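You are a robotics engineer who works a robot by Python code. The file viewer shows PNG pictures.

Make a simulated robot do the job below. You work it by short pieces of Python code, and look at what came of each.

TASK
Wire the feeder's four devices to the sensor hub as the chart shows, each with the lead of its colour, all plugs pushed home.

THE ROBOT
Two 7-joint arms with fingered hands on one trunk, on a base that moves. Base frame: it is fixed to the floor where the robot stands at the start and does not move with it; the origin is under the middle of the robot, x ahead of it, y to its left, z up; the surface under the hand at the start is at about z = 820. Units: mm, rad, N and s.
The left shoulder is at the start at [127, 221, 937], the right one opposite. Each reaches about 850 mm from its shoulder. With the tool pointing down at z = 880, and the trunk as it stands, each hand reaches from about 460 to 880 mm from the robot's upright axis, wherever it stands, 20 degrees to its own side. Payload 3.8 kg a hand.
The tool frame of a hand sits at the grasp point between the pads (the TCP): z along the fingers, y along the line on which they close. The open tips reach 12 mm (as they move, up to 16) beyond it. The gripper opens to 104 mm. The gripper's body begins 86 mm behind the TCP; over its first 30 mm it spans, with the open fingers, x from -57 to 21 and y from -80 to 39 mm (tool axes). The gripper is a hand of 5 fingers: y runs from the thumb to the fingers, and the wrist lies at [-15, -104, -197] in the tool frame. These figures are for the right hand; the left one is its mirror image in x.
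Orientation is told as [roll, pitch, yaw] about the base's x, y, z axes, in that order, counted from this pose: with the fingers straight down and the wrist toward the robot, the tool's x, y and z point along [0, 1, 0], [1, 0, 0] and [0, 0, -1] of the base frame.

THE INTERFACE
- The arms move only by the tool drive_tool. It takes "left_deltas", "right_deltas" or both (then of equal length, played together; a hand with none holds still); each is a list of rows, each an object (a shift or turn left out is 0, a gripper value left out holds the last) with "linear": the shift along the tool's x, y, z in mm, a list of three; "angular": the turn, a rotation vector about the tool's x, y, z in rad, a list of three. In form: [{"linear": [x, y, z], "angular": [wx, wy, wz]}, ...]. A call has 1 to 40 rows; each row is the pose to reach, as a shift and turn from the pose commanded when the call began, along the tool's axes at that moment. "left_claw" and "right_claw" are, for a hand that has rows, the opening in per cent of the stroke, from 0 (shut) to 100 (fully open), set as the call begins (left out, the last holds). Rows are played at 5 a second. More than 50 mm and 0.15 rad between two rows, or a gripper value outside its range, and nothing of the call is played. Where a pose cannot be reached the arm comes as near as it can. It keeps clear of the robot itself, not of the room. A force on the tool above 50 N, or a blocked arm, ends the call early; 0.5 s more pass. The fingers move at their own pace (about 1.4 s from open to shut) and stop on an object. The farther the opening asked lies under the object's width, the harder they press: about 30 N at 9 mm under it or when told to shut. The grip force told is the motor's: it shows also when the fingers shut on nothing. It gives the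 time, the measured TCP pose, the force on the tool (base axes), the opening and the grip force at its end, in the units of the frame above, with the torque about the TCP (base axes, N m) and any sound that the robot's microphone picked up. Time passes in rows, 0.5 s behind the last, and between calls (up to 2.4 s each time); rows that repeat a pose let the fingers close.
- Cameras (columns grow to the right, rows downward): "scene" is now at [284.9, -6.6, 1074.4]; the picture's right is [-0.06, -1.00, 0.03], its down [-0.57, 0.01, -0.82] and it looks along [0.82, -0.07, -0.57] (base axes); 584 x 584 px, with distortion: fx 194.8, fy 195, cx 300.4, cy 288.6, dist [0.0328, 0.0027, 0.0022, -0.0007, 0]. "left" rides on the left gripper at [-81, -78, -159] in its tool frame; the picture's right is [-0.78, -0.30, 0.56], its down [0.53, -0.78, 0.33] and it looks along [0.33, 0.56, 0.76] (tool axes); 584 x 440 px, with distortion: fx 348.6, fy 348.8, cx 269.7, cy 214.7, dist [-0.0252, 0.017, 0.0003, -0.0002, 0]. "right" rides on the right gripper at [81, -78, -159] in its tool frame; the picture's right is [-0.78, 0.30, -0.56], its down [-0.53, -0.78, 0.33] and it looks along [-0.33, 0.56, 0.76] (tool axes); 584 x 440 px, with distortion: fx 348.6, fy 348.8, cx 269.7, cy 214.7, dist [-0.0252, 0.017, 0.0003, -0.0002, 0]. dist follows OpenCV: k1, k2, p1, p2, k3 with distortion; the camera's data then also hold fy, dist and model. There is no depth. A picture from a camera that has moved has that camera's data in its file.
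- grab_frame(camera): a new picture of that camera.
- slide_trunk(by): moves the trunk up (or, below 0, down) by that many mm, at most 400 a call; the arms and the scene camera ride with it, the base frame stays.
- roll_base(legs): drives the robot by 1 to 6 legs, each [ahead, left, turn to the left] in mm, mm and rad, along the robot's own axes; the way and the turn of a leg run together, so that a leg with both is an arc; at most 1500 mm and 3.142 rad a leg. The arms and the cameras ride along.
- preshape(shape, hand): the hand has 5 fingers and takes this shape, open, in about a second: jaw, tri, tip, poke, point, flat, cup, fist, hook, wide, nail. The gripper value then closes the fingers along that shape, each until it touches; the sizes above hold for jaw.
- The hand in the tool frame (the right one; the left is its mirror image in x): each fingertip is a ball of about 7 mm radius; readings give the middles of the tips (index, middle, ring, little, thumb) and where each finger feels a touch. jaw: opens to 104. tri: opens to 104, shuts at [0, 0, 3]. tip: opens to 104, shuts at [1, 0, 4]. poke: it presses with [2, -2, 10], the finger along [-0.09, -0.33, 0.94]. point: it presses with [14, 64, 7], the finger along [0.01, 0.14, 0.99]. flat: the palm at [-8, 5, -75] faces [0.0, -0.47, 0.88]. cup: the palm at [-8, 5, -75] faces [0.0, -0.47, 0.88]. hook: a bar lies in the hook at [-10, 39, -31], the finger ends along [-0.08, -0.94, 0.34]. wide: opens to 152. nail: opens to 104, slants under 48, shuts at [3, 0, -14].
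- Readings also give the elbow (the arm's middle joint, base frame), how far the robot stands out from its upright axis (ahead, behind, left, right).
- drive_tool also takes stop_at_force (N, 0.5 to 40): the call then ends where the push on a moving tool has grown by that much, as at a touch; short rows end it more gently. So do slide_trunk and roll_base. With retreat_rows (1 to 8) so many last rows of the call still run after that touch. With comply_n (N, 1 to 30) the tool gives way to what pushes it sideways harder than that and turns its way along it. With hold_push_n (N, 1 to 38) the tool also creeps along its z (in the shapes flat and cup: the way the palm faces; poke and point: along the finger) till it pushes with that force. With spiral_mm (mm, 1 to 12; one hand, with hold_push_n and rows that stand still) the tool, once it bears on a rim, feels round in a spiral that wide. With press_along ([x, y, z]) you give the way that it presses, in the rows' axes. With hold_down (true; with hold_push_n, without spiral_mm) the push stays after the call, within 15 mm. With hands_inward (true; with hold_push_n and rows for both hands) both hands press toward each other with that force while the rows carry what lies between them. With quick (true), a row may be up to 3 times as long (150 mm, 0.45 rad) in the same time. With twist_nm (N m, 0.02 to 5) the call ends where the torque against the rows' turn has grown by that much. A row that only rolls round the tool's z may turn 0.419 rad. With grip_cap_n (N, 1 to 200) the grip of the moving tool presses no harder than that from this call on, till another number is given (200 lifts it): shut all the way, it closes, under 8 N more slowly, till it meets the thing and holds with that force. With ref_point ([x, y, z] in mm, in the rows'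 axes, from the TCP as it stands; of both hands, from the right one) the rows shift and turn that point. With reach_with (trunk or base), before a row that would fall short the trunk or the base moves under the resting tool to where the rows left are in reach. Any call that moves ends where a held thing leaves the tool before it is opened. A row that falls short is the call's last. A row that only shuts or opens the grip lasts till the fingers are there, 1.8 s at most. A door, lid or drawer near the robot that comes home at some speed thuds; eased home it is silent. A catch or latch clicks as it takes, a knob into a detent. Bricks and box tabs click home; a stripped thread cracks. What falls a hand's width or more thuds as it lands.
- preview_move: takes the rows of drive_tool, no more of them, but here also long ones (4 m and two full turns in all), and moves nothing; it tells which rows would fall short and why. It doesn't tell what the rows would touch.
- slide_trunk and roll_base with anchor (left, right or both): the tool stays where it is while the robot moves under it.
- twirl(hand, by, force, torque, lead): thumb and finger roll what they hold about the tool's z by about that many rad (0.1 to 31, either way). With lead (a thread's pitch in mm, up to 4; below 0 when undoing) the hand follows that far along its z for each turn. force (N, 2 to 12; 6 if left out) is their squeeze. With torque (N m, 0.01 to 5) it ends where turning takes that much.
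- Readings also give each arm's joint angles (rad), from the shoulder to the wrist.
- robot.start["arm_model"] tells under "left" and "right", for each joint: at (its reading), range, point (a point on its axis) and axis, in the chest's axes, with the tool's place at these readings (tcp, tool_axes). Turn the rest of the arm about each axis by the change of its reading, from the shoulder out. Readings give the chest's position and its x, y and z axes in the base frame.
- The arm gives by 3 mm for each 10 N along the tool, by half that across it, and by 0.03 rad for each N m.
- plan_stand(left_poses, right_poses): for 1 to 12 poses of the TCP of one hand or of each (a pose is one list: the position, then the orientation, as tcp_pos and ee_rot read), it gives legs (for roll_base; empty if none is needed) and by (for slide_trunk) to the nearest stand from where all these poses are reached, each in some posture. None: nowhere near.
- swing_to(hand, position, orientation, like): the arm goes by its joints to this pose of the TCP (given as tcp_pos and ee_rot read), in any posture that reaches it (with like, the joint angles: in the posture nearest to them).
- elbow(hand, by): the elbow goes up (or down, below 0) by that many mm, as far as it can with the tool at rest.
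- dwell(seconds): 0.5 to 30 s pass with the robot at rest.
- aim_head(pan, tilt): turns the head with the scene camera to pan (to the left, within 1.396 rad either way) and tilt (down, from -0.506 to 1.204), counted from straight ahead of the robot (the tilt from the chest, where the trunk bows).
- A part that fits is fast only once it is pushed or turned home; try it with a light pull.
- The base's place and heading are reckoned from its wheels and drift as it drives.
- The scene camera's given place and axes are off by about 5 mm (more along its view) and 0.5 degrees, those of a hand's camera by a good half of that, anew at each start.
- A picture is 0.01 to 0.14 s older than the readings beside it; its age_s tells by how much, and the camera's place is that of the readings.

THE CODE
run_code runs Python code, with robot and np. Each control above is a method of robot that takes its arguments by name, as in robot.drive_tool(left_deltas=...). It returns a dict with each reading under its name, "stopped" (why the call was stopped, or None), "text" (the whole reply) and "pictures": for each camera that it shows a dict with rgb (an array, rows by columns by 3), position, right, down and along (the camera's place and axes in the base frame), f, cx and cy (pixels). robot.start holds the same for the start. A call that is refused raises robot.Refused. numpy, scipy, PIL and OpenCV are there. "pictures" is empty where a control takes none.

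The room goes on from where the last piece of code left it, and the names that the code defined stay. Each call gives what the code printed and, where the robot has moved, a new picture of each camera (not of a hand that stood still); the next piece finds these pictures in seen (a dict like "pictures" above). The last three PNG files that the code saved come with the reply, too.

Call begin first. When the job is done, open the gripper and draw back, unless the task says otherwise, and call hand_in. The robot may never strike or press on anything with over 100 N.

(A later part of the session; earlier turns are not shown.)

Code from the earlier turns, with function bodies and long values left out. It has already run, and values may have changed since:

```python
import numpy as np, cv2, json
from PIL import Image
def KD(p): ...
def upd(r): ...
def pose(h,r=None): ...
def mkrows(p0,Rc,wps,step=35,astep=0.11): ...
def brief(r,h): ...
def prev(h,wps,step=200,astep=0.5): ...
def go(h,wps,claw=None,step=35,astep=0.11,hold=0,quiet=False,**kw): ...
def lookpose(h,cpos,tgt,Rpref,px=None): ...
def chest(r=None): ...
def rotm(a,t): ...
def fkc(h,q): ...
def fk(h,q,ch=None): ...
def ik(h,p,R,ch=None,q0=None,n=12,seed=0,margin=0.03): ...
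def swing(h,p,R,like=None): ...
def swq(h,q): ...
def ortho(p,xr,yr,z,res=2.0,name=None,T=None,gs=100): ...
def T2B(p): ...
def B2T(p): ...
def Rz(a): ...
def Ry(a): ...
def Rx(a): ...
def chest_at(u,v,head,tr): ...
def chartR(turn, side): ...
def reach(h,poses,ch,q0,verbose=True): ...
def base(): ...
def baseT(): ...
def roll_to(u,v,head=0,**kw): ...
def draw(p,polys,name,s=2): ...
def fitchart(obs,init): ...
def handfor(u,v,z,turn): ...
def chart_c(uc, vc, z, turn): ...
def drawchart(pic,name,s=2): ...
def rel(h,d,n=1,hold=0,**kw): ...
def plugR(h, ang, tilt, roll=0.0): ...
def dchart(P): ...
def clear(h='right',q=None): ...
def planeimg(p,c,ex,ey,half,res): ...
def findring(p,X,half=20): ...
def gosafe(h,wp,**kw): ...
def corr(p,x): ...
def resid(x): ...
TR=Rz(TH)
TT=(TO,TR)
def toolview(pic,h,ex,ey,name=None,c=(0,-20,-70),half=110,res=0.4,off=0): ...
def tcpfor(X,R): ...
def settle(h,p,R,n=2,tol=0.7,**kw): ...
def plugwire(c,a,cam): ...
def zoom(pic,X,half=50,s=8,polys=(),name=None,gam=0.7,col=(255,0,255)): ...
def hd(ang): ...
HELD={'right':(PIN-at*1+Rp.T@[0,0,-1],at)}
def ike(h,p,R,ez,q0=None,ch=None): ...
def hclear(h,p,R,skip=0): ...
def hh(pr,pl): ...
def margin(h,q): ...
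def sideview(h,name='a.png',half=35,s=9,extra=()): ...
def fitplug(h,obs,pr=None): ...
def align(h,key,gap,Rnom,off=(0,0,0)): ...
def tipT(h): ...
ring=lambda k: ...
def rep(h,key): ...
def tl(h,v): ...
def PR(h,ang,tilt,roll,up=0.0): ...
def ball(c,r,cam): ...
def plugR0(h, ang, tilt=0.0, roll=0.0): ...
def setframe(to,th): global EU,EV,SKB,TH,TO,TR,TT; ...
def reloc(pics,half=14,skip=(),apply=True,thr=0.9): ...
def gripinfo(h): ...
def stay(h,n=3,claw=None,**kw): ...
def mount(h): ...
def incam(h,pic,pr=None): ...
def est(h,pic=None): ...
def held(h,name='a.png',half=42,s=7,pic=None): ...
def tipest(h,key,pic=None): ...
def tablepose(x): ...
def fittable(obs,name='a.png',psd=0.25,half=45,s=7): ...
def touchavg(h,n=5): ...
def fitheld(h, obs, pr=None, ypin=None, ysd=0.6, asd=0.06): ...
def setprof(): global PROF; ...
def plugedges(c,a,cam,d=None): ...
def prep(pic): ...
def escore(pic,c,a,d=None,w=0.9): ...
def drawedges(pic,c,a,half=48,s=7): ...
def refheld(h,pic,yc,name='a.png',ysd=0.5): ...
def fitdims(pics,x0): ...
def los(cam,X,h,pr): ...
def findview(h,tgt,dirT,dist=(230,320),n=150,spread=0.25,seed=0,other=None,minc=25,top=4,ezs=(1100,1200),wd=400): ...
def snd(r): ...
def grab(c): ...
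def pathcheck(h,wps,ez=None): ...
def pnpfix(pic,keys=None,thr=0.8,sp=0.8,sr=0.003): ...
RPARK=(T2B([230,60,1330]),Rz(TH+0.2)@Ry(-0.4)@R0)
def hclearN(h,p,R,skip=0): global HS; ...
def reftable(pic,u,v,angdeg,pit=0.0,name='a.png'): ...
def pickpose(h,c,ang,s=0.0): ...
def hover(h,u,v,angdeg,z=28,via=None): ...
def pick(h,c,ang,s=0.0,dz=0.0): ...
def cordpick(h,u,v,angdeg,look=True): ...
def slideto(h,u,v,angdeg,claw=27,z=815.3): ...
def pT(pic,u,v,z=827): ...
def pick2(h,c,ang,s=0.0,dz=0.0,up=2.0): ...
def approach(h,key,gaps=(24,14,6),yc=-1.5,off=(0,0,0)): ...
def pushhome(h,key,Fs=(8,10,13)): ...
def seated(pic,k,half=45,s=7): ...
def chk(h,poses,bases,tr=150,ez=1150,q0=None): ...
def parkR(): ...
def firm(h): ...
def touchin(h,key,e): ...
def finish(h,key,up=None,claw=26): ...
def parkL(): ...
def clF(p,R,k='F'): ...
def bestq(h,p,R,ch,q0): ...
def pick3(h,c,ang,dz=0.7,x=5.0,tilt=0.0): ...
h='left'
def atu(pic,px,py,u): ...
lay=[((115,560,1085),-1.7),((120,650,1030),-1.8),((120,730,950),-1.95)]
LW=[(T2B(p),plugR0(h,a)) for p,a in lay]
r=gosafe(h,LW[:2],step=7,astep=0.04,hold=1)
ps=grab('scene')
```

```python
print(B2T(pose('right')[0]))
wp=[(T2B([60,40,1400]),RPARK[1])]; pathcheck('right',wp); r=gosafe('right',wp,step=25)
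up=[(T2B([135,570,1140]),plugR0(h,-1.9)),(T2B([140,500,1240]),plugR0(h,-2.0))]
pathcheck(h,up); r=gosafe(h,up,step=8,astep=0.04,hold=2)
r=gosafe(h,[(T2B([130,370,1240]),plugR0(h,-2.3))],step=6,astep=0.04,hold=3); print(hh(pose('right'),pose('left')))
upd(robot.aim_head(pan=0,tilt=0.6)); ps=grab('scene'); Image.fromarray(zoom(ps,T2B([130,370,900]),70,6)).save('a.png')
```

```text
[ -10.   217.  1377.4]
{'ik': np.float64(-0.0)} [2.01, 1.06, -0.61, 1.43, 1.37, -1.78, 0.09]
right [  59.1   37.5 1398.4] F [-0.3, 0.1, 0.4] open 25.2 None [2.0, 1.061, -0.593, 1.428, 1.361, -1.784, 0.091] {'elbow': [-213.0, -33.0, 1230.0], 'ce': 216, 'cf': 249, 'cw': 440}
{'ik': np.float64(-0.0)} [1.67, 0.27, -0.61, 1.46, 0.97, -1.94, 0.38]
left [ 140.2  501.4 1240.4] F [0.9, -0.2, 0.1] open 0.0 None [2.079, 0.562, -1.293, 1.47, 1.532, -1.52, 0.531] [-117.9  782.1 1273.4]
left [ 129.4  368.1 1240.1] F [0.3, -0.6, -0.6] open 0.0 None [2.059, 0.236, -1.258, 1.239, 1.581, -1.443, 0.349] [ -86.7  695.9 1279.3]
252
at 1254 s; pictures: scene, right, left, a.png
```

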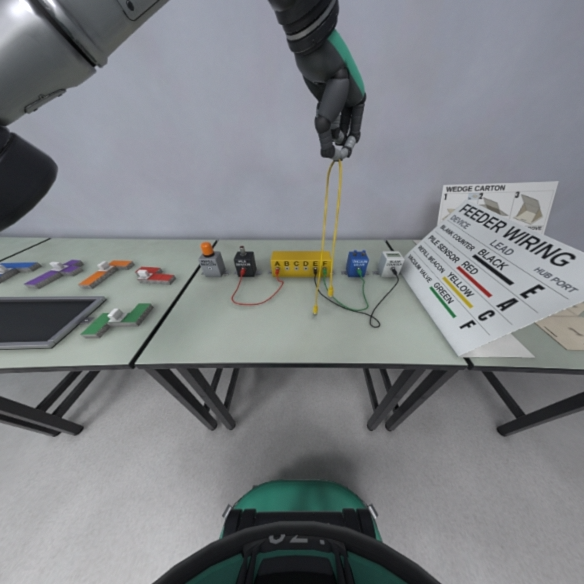

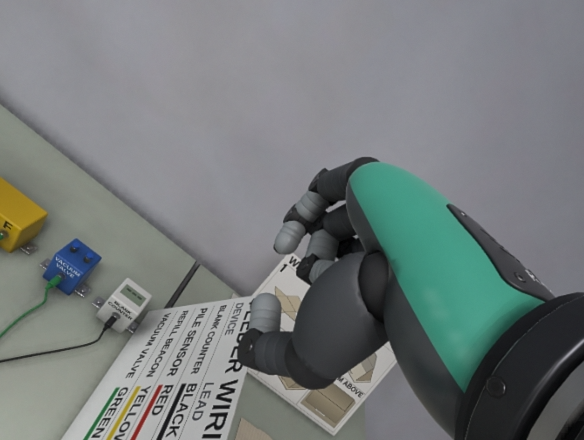

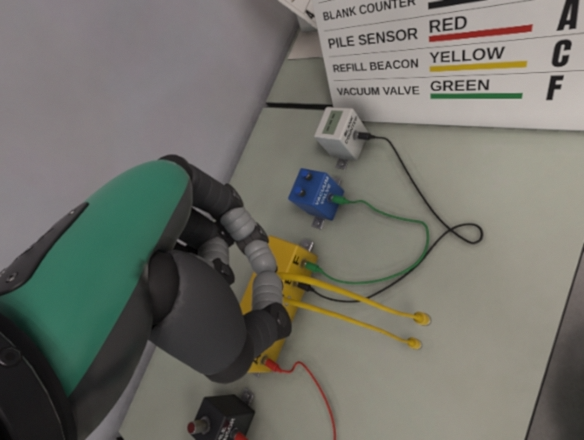

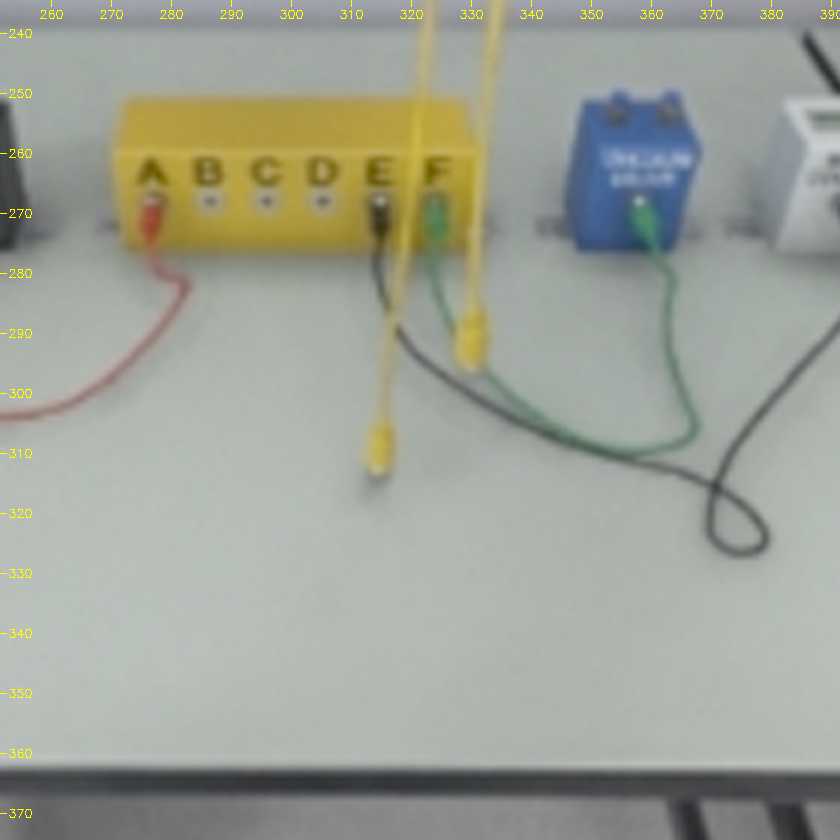

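```python
r=gosafe(h,[(T2B([118,275,1246]),plugR0(h,-2.4))],step=6,astep=0.04,hold=4); print(hh(pose('right'),pose('left')))
lay=[((118,310,1228),-2.4),((118,385,1205),-2.4),((118,430,1158),-2.4),((118,470,1142),-2.4),((118,535,1120),-2.4)]
LW=[(T2B(p),plugR0(h,a)) for p,a in lay]
r=gosafe(h,LW,step=9,astep=0.04,hold=1)
ps=grab('scene'); a1=ortho(ps,(-20,400),(200,850),825,res=0.65,T=TT,gs=50,name='a.png')
```

```text
left [ 118.6  275.7 1244.9] F [0.1, -0.2, -0.7] open 0.0 None [2.119, -0.049, -1.288, 0.948, 1.627, -1.393, 0.255] [ -97.7  612.5 1294.3]
180
left [ 117.1  536.5 1120. ] F [-0.5, -0.4, 0.2] open 0.0 None [1.81, 0.84, -1.276, 1.751, 1.651, -1.288, 0.113] [-143.8  857.1 1200.8]
at 1268 s; pictures: scene, left, a.png
```

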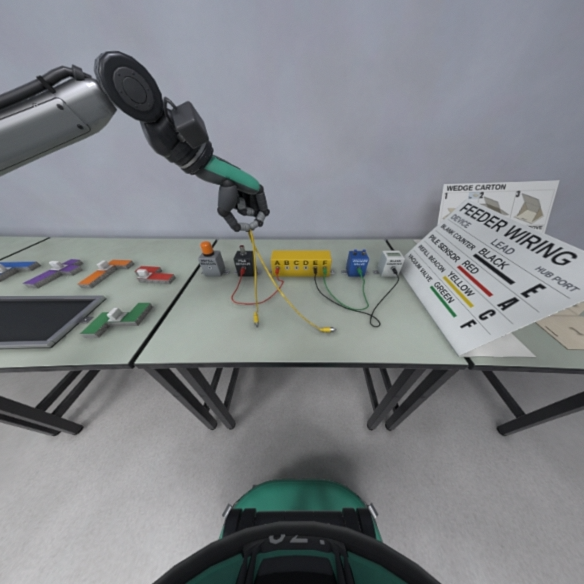

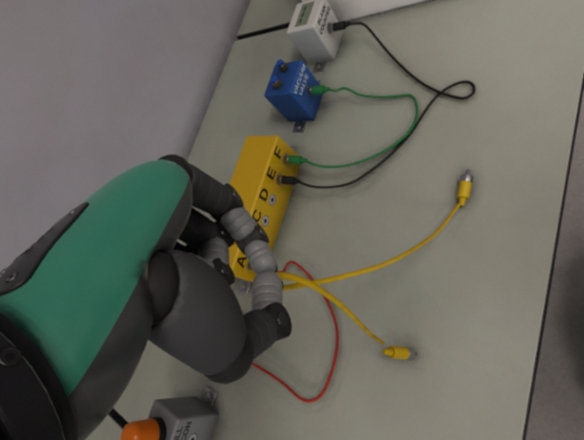

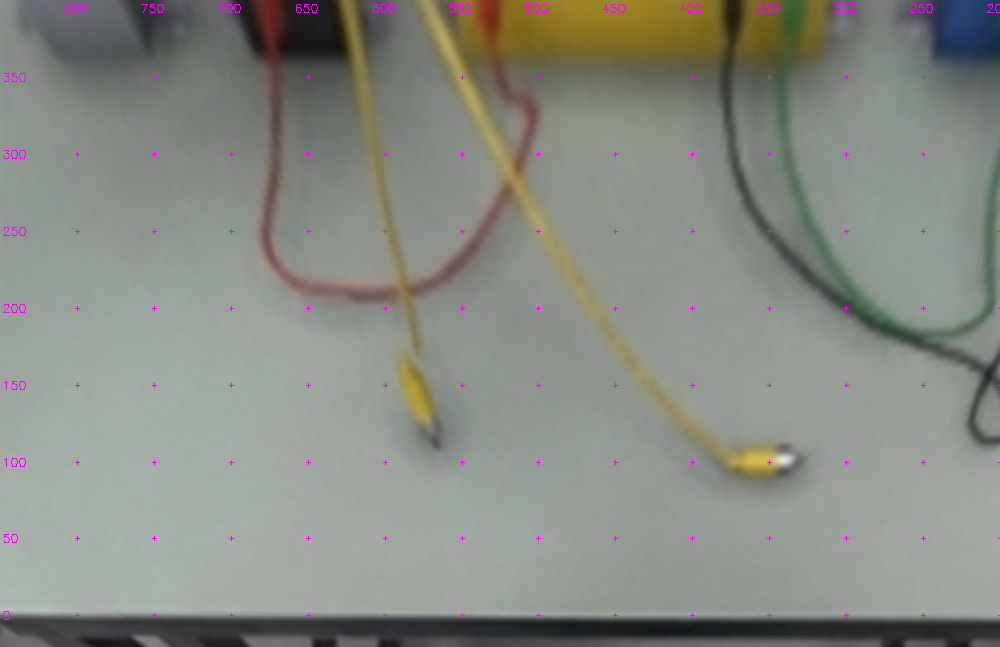

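```python
lay=[((112,630,1075),-2.3),((108,700,1000),-2.25),((105,745,920),-2.2)]
LW=[(T2B(p),plugR0(h,a)) for p,a in lay]
pathcheck(h,LW); r=gosafe(h,LW,step=9,astep=0.04,hold=1)
ps=grab('scene'); a1=ortho(ps,(-20,400),(250,900),825,res=0.65,T=TT,gs=50,name='a.png')
```

```text
{'ik': np.float64(-0.0)} [2.31, 1.31, -2.41, 1.85, 1.82, -0.67, -0.27]
left [105.  744.4 919.6] F [0.3, 0.2, -0.1] open 0.0 None [1.353, 1.382, -1.351, 1.848, 1.602, -0.841, -0.211] [-280.3  935.1 1150.1]
at 1278 s; pictures: scene, left, a.png
```

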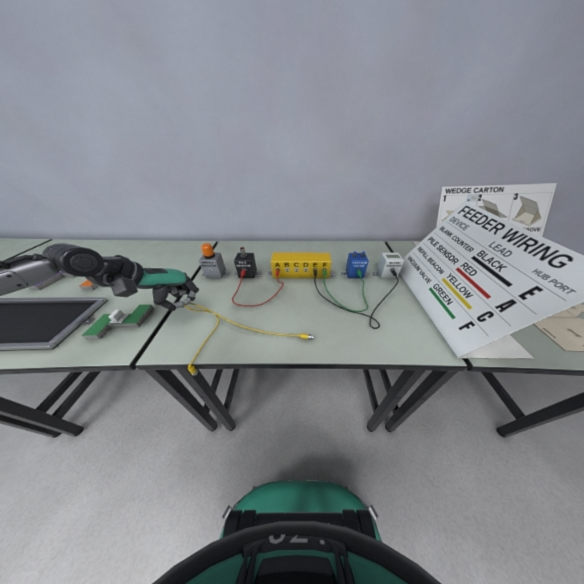

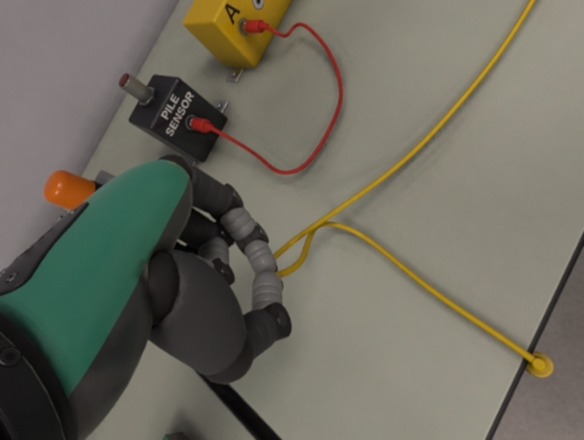

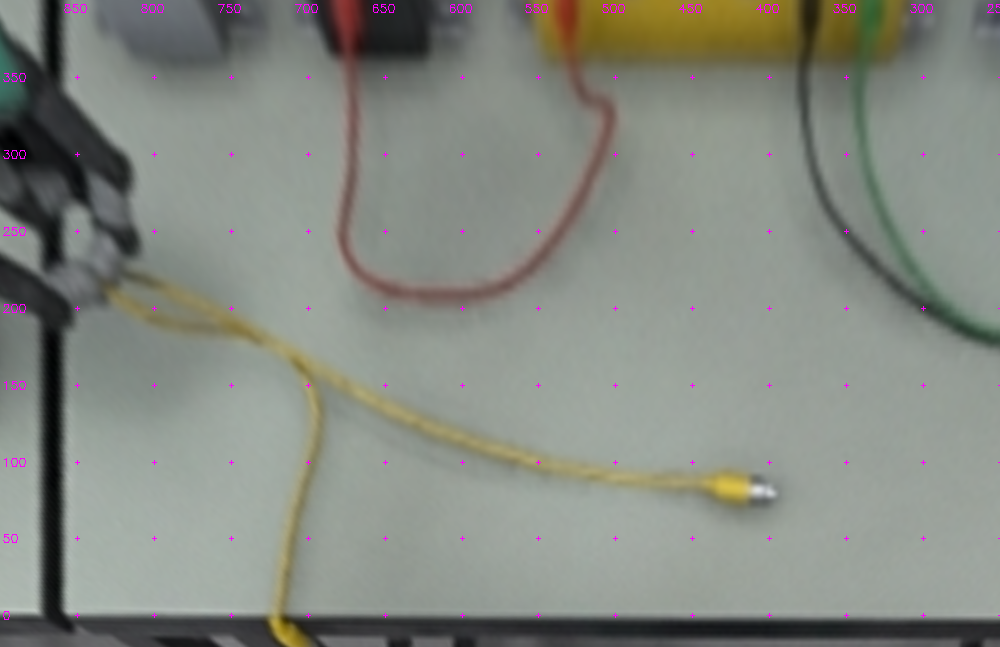

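```python
up=[(T2B([125,710,1040]),plugR0(h,-1.9)),(T2B([140,640,1150]),plugR0(h,-1.6))]
pathcheck(h,up); r=gosafe(h,up,step=7,astep=0.04,hold=1)
r=gosafe(h,[(T2B([140,570,1180]),plugR0(h,-1.35)),(T2B([140,490,1185]),plugR0(h,-1.25))],step=6,astep=0.04,hold=3)
upd(robot.dwell(seconds=2))
ps=grab('scene'); Image.fromarray(zoom(ps,T2B([130,470,880]),70,6)).save('a.png')
```

```text
{'ik': np.float64(-0.0)} [1.5, 0.81, -0.8, 1.8, 1.08, -1.76, 0.7]
left [ 140.5  639.3 1151.7] F [0.6, 0.2, -0.1] open 0.0 None [1.899, 0.944, -1.295, 1.789, 1.323, -1.532, 0.784] [-168.4  873.9 1214.3]
left [ 140.8  491.8 1185.6] F [0.7, -0.1, -0.8] open 0.0 None [2.04, 0.422, -1.361, 1.546, 1.225, -1.82, 1.333] [ -97.8  749.1 1262.7]
at 1294 s; pictures: scene, left, a.png
```

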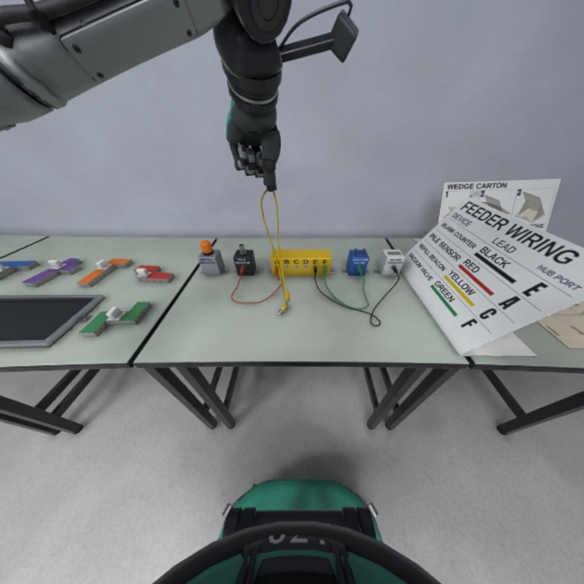

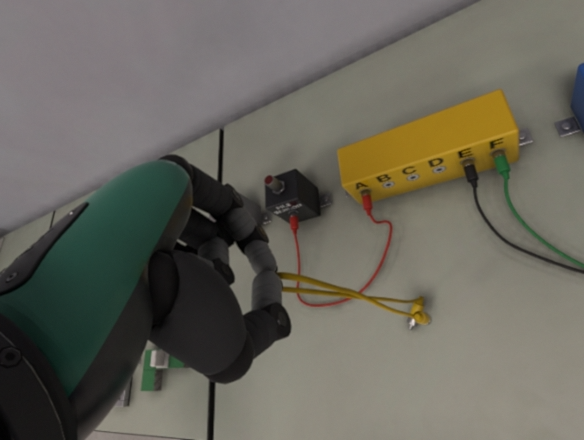

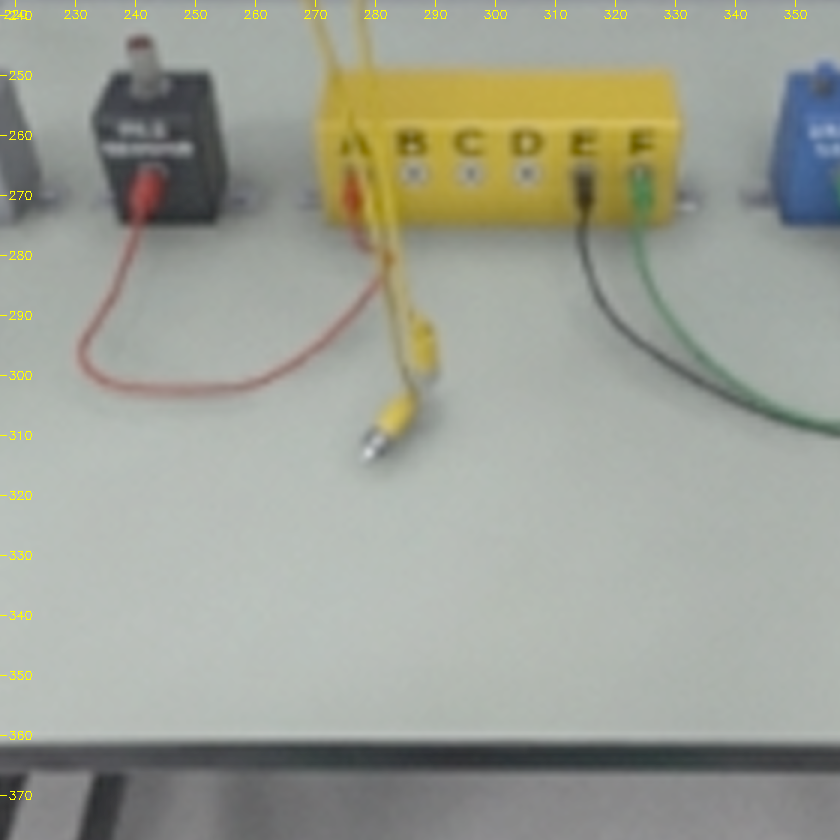

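```python
r=gosafe(h,[(T2B([135,470,1250]),plugR0(h,-1.4)),(T2B([122,330,1250]),plugR0(h,-1.5))],step=6,astep=0.04,hold=1)
r=gosafe(h,[(T2B([122,250,1248]),plugR0(h,-1.5))],step=5,astep=0.04,hold=4); print(hh(pose('right'),pose('left')))
upd(robot.dwell(seconds=3))
ps=grab('scene'); Image.fromarray(zoom(ps,T2B([130,270,880]),50,8)).save('b.png')
lay=[((122,275,1234),-1.5),((124,350,1212),-1.5),((126,420,1180),-1.5),((128,460,1150),-1.5),((130,540,1125),-1.5)]
LW=[(T2B(p),plugR0(h,a)) for p,a in lay]
r=gosafe(h,LW,step=9,astep=0.04,hold=0)
ps=grab('scene'); a1=ortho(ps,(-20,400),(200,850),825,res=0.65,T=TT,gs=50,name='a.png')
```

```text
left [ 121.4  329.8 1249.8] F [0.1, 0.9, -0.6] open 0.0 None [2.246, -0.051, -1.417, 1.049, 1.395, -1.7, 1.14] [-110.5  609.5 1321.7]
left [ 122.   249.3 1248. ] F [-0.8, -0.8, -0.5] open 0.0 None [2.321, -0.405, -1.524, 0.564, 1.494, -1.613, 1.028] [-154.1  515.3 1317.9]
85
left [ 130.2  540.2 1125.5] F [-0.4, -0.3, 0.1] open 0.0 None [2.143, 0.714, -1.618, 1.817, 1.36, -1.484, 1.171] [-139.4  826.8 1263.9]
at 1320 s; pictures: scene, left, b.png, a.png
```

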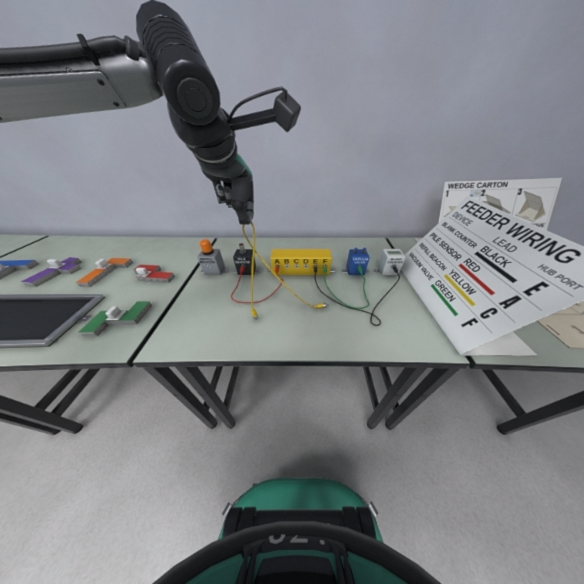

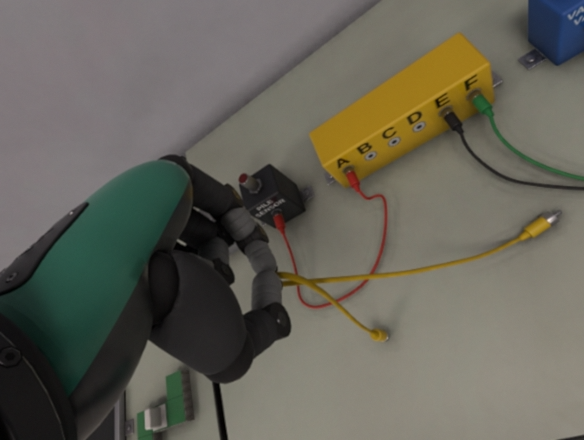

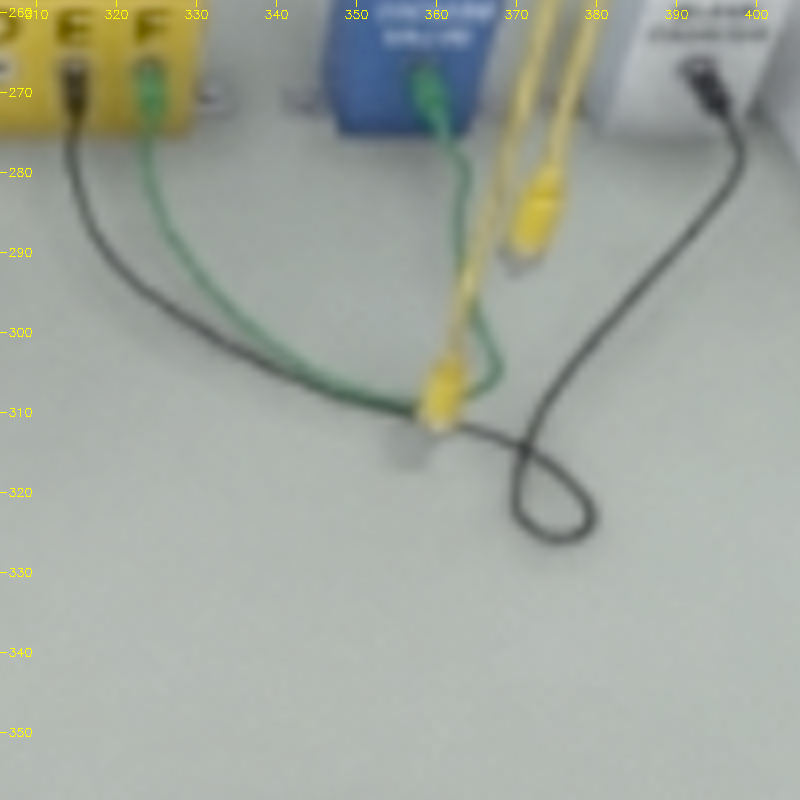

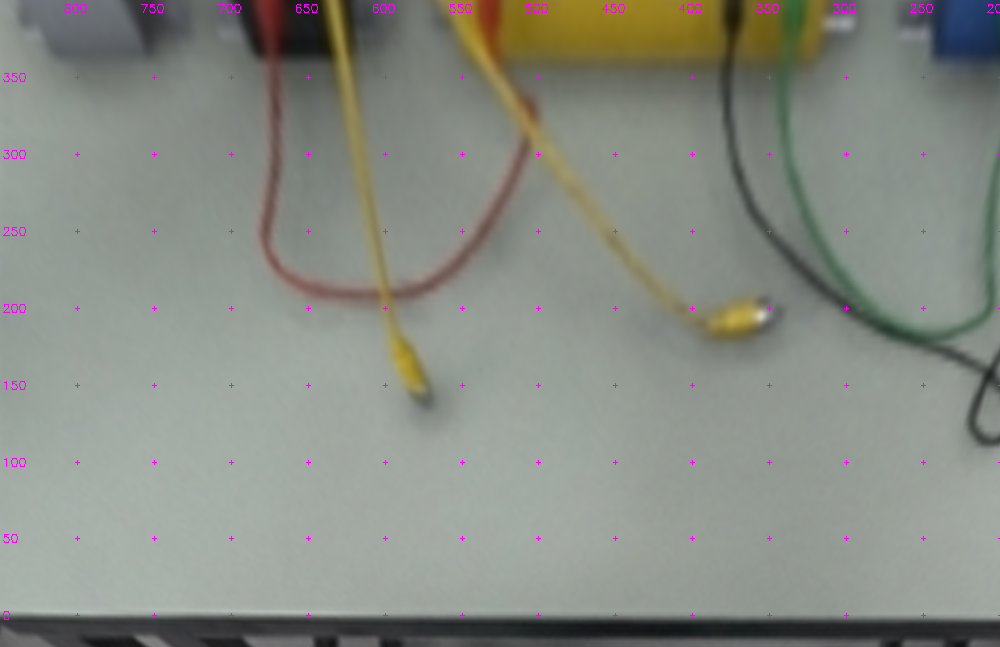

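```python
lay=[((132,620,1110),-1.5),((136,690,1085),-1.5),((140,745,1045),-1.55)]
LW=[(T2B(p),plugR0(h,a)) for p,a in lay]
r=gosafe(h,LW,step=8,astep=0.04,hold=0)
ps=grab('scene'); a1=ortho(ps,(-20,400),(250,900),825,res=0.65,T=TT,gs=50,name='a.png')
```

```text
left [ 138.7  746.1 1045.4] F [-0.2, 0.5, -0.3] open 0.0 None [2.032, 1.269, -1.705, 1.894, 1.319, -1.197, 0.698] [-246.5  923.7 1192.2]
at 1328 s; pictures: scene, left, a.png
```

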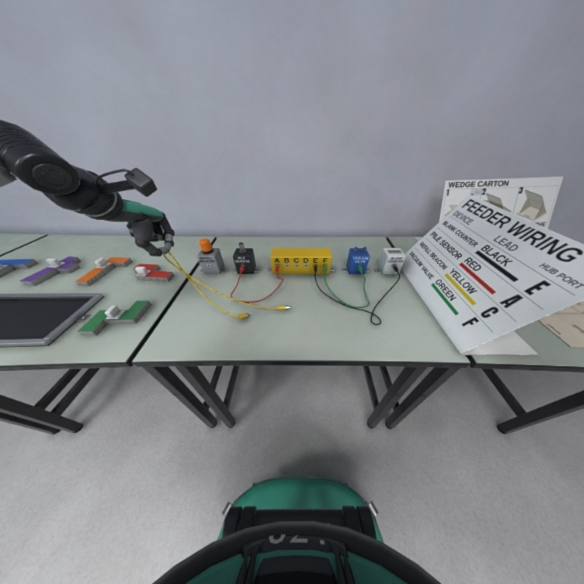

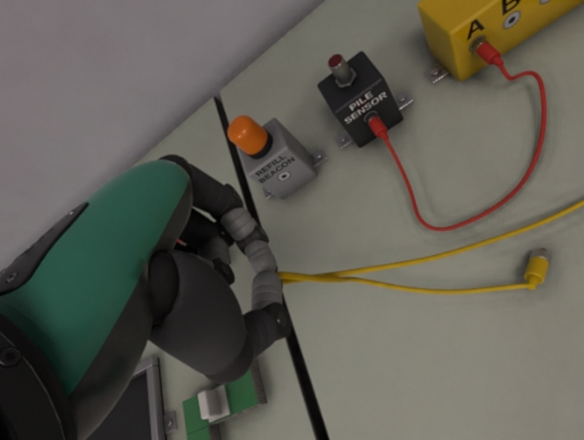

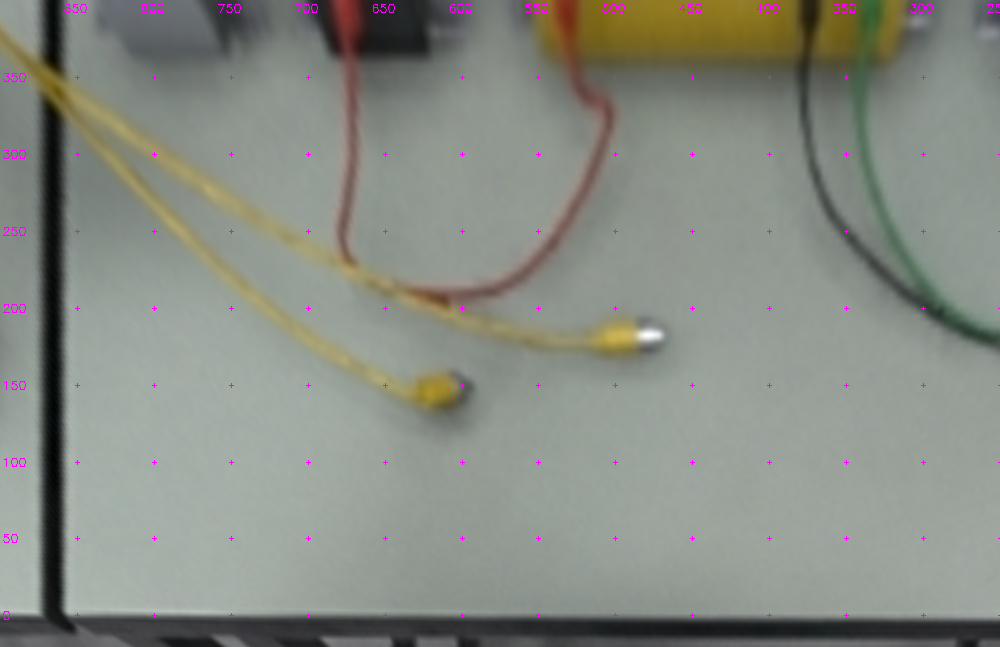

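```python
lay=[((145,785,980),-1.8),((150,810,900),-2.2),((155,820,835),-2.5)]
LW=[(T2B(p),plugR0(h,a)) for p,a in lay]
pathcheck(h,LW); r=gosafe(h,LW,step=8,astep=0.04,hold=1)
ps=grab('scene'); a1=ortho(ps,(-20,400),(250,900),825,res=0.65,T=TT,gs=50,name='a.png')
```

```text
{'table': 2, 'puzzle': 70, 'ik': np.float64(-0.0)} [2.03, 0.99, -2.53, 1.23, 2.8, -0.75, -1.42]
left [156.5 817.  833.6] F [-0.2, 0.2, -0.1] open 0.0 None [1.524, 1.129, -1.719, 1.213, 2.224, -0.897, -1.147] [-209.7  908.8 1130.3]
at 1335 s; pictures: scene, left, a.png
```

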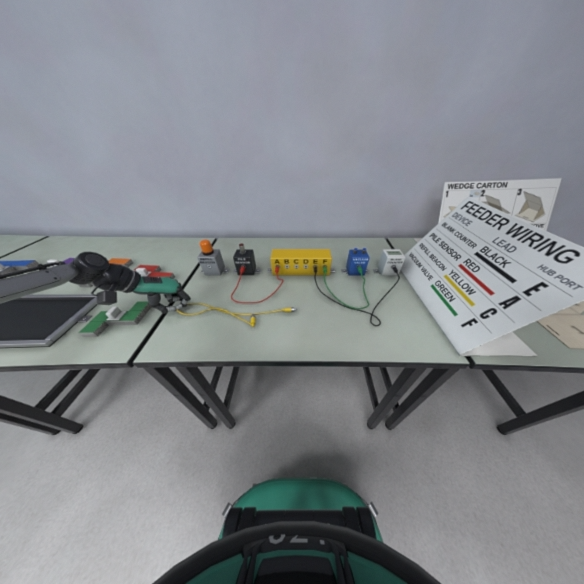

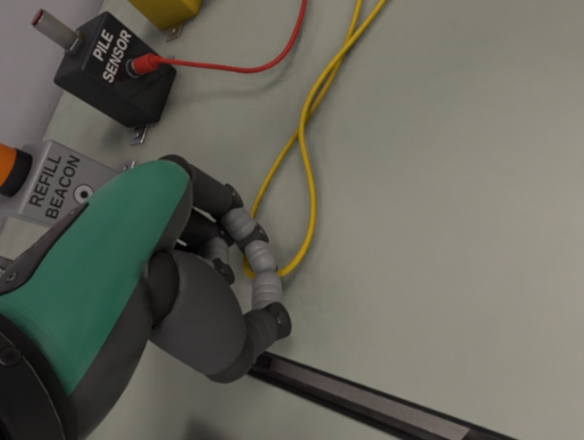

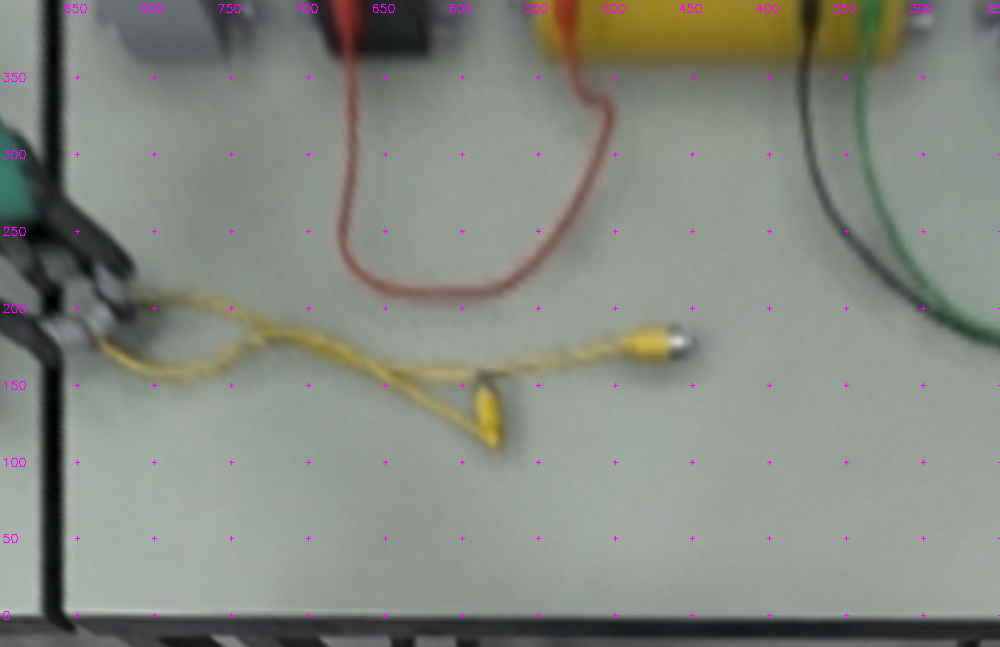

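```python
p0,Rq=pose(h); p0[2]=817
r=gosafe(h,[(p0,Rq)],step=4,hold=2,stop_at_force=3)
r=stay(h,8,claw=24); gripinfo(h)
r=rel(h,[0,0,70],7,1); gripinfo(h)
upd(robot.dwell(seconds=3))
r=gosafe(h,[(T2B([130,620,1010]),plugR0(h,-1.6))],step=25)
r=upd(robot.slide_trunk(by=-35)); print(B2T(r['chest position']),clear())
wp=[(T2B([100,150,1340]),RPARK[1])]; r=gosafe('right',wp,step=25)
r=roll_to(-310,380); print(clear())
r=gosafe(h,[(T2B([150,500,930]),plugR0(h,-1.2))],step=25,hold=2)
pic=grab(h); reloc([pic],skip=('A','pile','F','vac','E','cnt'),thr=0.85); ortho(pic,(20,400),(330,760),827,res=0.45,name='a.png',T=TT,gs=50);
```

```text
left [156.9 818.8 818.6] F [0.0, 0.0, 0.0] open 0.0 None [1.485, 1.112, -1.709, 1.185, 2.239, -0.88, -1.178] [-206.1  906.6 1120.9]
tcp [156.8 818.8 818.5] grip 0.1 open 25.5 F [-0.2  0.   0.1] | idx [-2.6, 19.2, -14.8] None | thb [-2.4, -20.9, -15.3] None | other [] None
tcp [154.7 818.3 890.3] grip 0.1 open 25.5 F [-0.2  0.1 -0.2] | idx [-2.6, 19.2, -14.8] None | thb [-2.4, -20.9, -15.3] None | other [] None
left [ 131.9  620.8 1008.9] F [-0.8, 0.4, 0.2] open 25.5 None [1.95, 1.023, -1.751, 1.993, 1.166, -1.185, 1.04] [-187.3  889.  1204.9]
[-386.5  434.7 1134.9] {'elbow': [-171.0, -15.0, 1182.0], 'ce': 169, 'cf': 202, 'cw': 407}
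right [ 101.   150.2 1341.4] F [-0.1, 0.0, 0.1] open 25.2 None [1.88, 0.887, -0.538, 1.646, 1.227, -1.772, 0.342] {'elbow': [-156.0, -4.0, 1183.0], 'ce': 164, 'cf': 197, 'cw': 421}
base [-307.9  375.7    0. ] 0.001 None [596.0, 364.0, 524.0, 517.0]
{'elbow': [-58.0, -61.0, 1182.0], 'ce': 70, 'cf': 103, 'cw': 386}
left [149.3 500.2 929.6] F [0.7, -0.5, -0.1] open 25.5 None [1.251, 0.759, -1.108, 2.258, 0.686, -1.92, 1.532] [ -43.7  780.3 1034.4]
reloc ['D', 'C', 'B', 'beacon'] [-1.1 -0.2] -0.0079 rms 0.1
at 1355 s; pictures: scene, right, left, a.png
```

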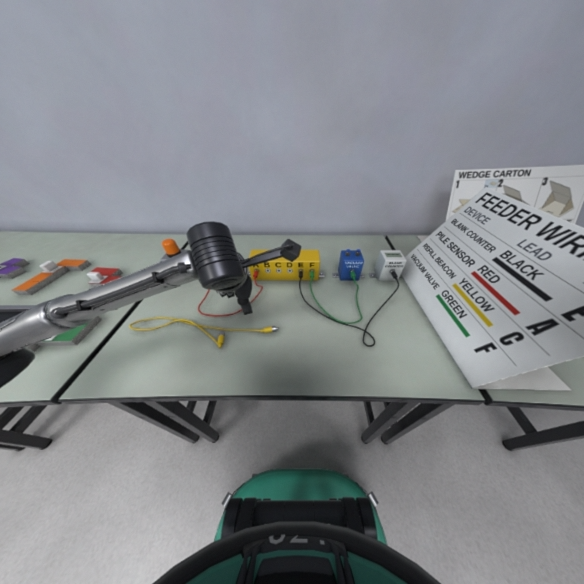

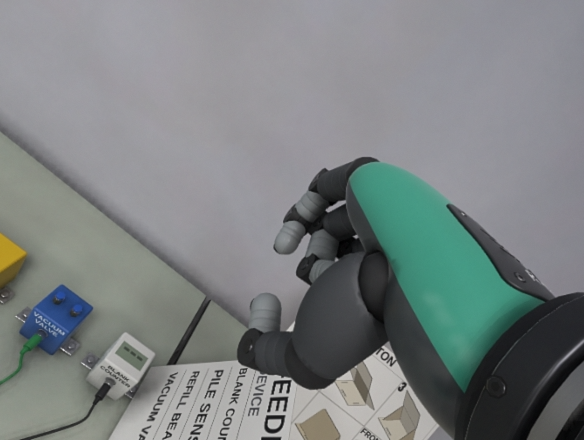

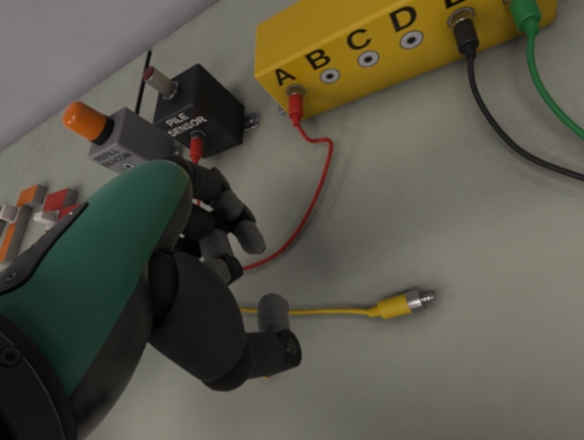

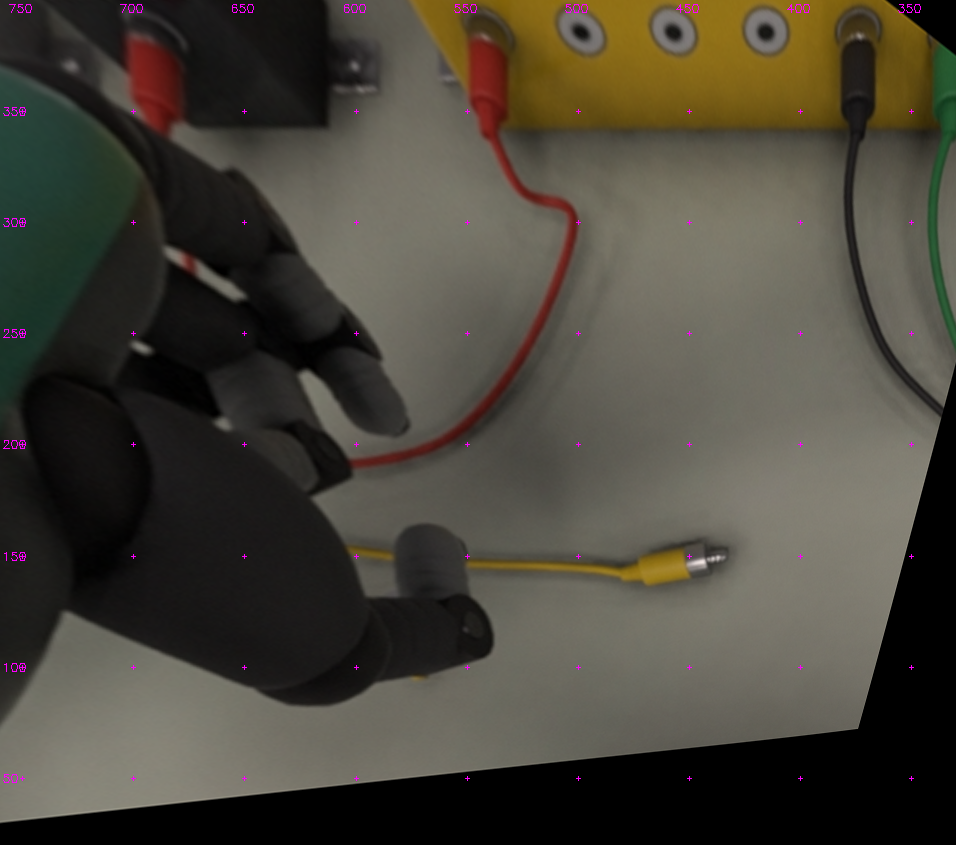

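```python
r=upd(robot.elbow(hand='left',by=150)); print(B2T(r['left_elbow']),r['left_joint angles'])
c,an=reftable(pic,146,461,-80,name=None); cT=B2T(c)
tilt=0.05; Rp=plugR0(h,an,tilt); pp=c-Rp@np.array([-5.5,-1.2,-13])
pathcheck(h,[(pp+[0,0,75],Rp),(pp,Rp)])
r=gosafe(h,[(pp+[0,0,75],Rp),(pp+[0,0,28],Rp)],step=15,astep=0.07,claw=24,hold=1,stop_at_force=4)
pic=grab(h); c,an=reftable(pic,cT[0],cT[1],np.degrees(an),name='b.png')
p,R,d=est(h,pic); ct=R.T@(c-p); print('in tool',ct,R.T@hd(an),d)
if abs(ct[1])<5: T=pick3(h,c,an,dz=0.7,x=5.5,tilt=tilt)
```

```text
[ -38.9  785.4 1188. ] [2.051, 0.803, -1.883, 2.258, 1.056, -1.531, 1.859]
plug [146.4 461.8 827. ] heading -74.7 score 556
{'table': -8, 'ik': np.float64(-0.0)} [2.04, 0.58, -2.26, 2.18, 0.8, -1.22, 2.13]
left [145.1 468.2 842.4] F [0.1, -0.1, -1.0] open 25.5 None [1.854, 0.728, -1.99, 2.224, 0.784, -1.386, 1.941] [ -18.7  768.4 1147. ]
plug [143.4 461.5 827. ] heading -72.1 score 416
in tool [-6.1 -2.4 16. ] [-1.  0.  0.] [-2.4  1.   0.6]
tcp [142.5 467.2 819.4] grip 0.2 open 25.5 F [ 0.1  0.5 -0.4] | idx [-2.6, 19.2, -14.8] None | thb [-2.4, -20.9, -15.3] None | other [] None
tcp [143.9 465.7 813.6] grip 0.1 open 25.0 F [-0.1  0.7  1.2] | idx [-2.6, 19.2, -14.8] None | thb [-3.0, -19.9, -14.6] [0.7, -22.1, -6.3] | other [] stopped in row 6 (left hand): the force on the tool changed by as much
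plug [142.2 460.5 827. ] heading -76.5 score 439
in tool [ -4.7  -2.  -13.3]
tcp [142.8 464.  815. ] grip 4.8 open 8.6 F [-0.  -0.1  0.5] | idx [-2.5, 11.3, -13.6] [-3.3, 6.6, -13.6] | thb [-2.7, -13.8, -14.6] [-3.2, -8.1, -13.4] | other [] None
touch idx [ -3.    6.  -12.6] thb [ -2.9  -8.  -13.8] mean z -13.19 tips [-2.5, 9.7, -13.6] [-2.7, -13.8, -14.6] grip 5.2 open 8.6
held [-6.4, -1.86, -11.73] [-0.993, -0.103, 0.057] tip [-36.19, -4.96, -10.02] score 485
at 1371 s; pictures: scene, left, b.png, a.png
```

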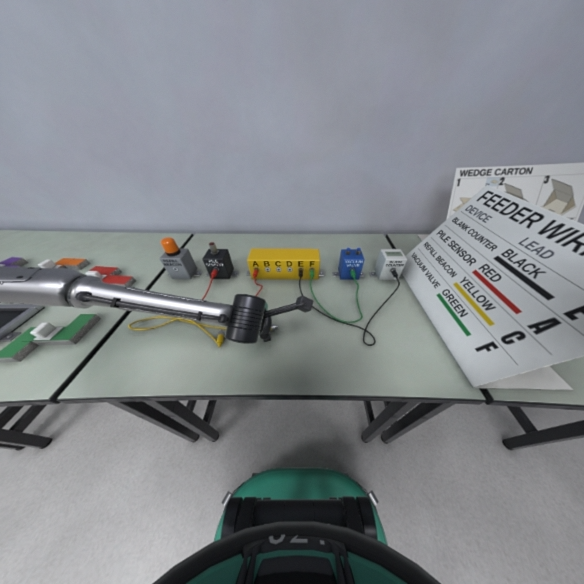

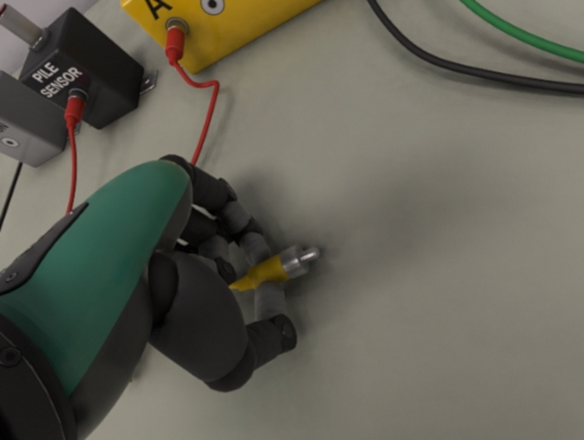

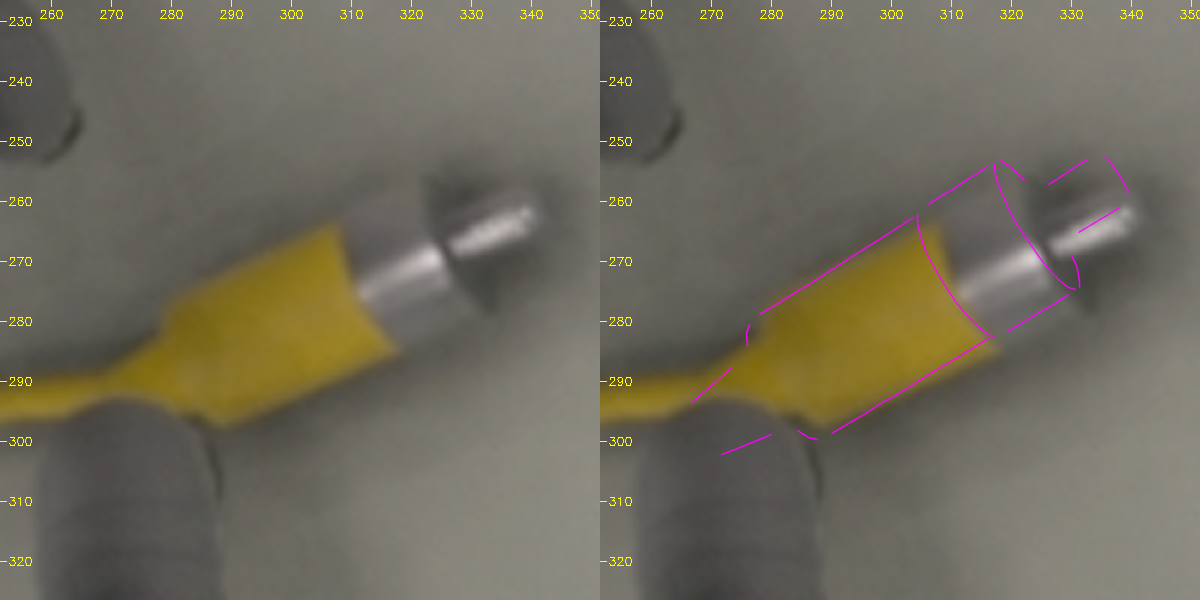

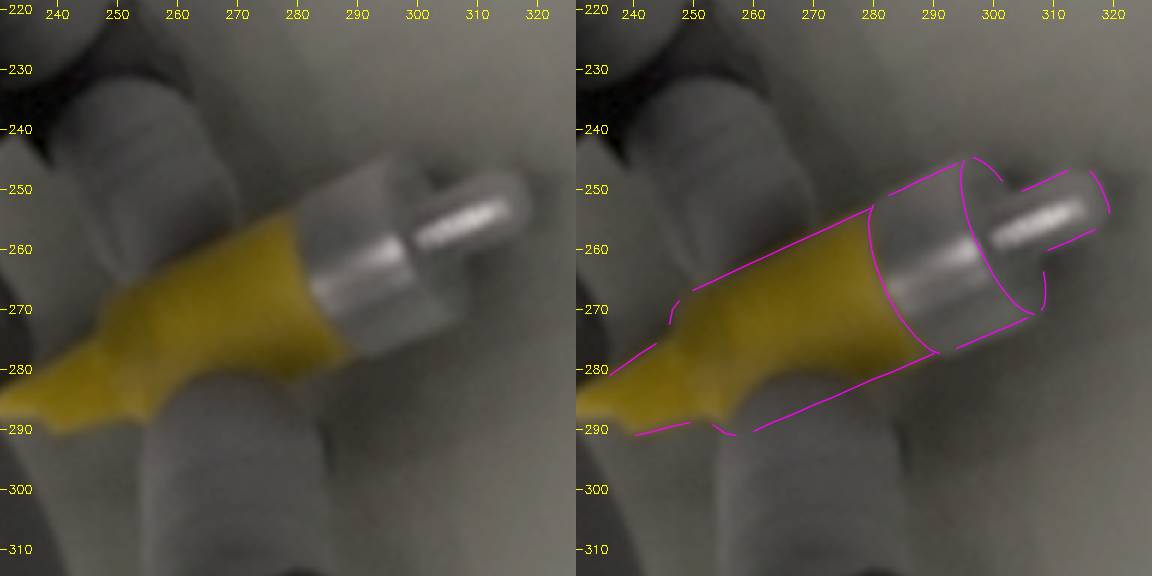

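```python
rel(h,[0,0,-6],3,1); gripinfo(h)
stay(h,6,claw=20,grip_cap_n=5); gripinfo(h)
pic=grab(h); pe,Re,_=est(h,pic); cg=pe+Re@HELD[h][0]; ag=TR.T@Re@HELD[h][1]; cT=B2T(cg)
c,an=reftable(pic,cT[0],cT[1],np.degrees(np.arctan2(ag[1],ag[0])),name='b.png')
T=pick3(h,c,an,dz=0.2,x=5.5,tilt=tilt)
```

```text
tcp [142.3 466.2 813.7] grip 5.0 open 8.6 F [ 0.1 -0.   0.3] | idx [-2.5, 9.7, -13.6] [-3.5, 6.4, -12.4] | thb [-2.7, -13.8, -14.6] [-2.7, -8.4, -14.3] | other [] None
tcp [142.3 466.2 813.9] grip 0.0 open 20.4 F [0.  0.1 0.2] | idx [-2.1, 18.7, -13.3] None | thb [-3.6, -17.6, -15.6] None | other [] None
plug [141.8 459.1 827. ] heading -77.8 score 477
tcp [143.5 463.9 819.5] grip 0.1 open 20.4 F [-0.6 -0.3 -0.2] | idx [-2.1, 18.7, -13.3] None | thb [-3.6, -17.6, -15.6] None | other [] None
tcp [142.6 464.5 813.2] grip 0.1 open 21.1 F [0.7 0.6 1. ] | idx [-3.1, 17.4, -14.3] [-4.7, 14.0, -7.3] | thb [-3.6, -17.6, -15.6] None | other [] stopped in row 6 (left hand): the force on the tool changed by as much
plug [142.2 459.2 827. ] heading -77.9 score 488
in tool [ -5.6  -0.8 -13.6]
tcp [143.1 464.4 813.2] grip 5.2 open 9.6 F [-0.   0.1  0.5] | idx [-5.0, 11.3, -14.2] [-3.4, 5.8, -14.2] | thb [-3.4, -14.0, -15.1] [-3.1, -8.5, -13.7] | other [] None
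touch idx [ -3.4   6.2 -13.9] thb [ -3.2  -7.9 -14.1] mean z -14.01 tips [-5.0, 11.3, -14.2] [-2.3, -13.9, -15.8] grip 4.9 open 9.5
held [-5.26, -1.61, -13.07] [-0.998, -0.057, 0.041] tip [-35.19, -3.32, -11.83] score 481
at 1382 s; pictures: scene, left, b.png, a.png
```

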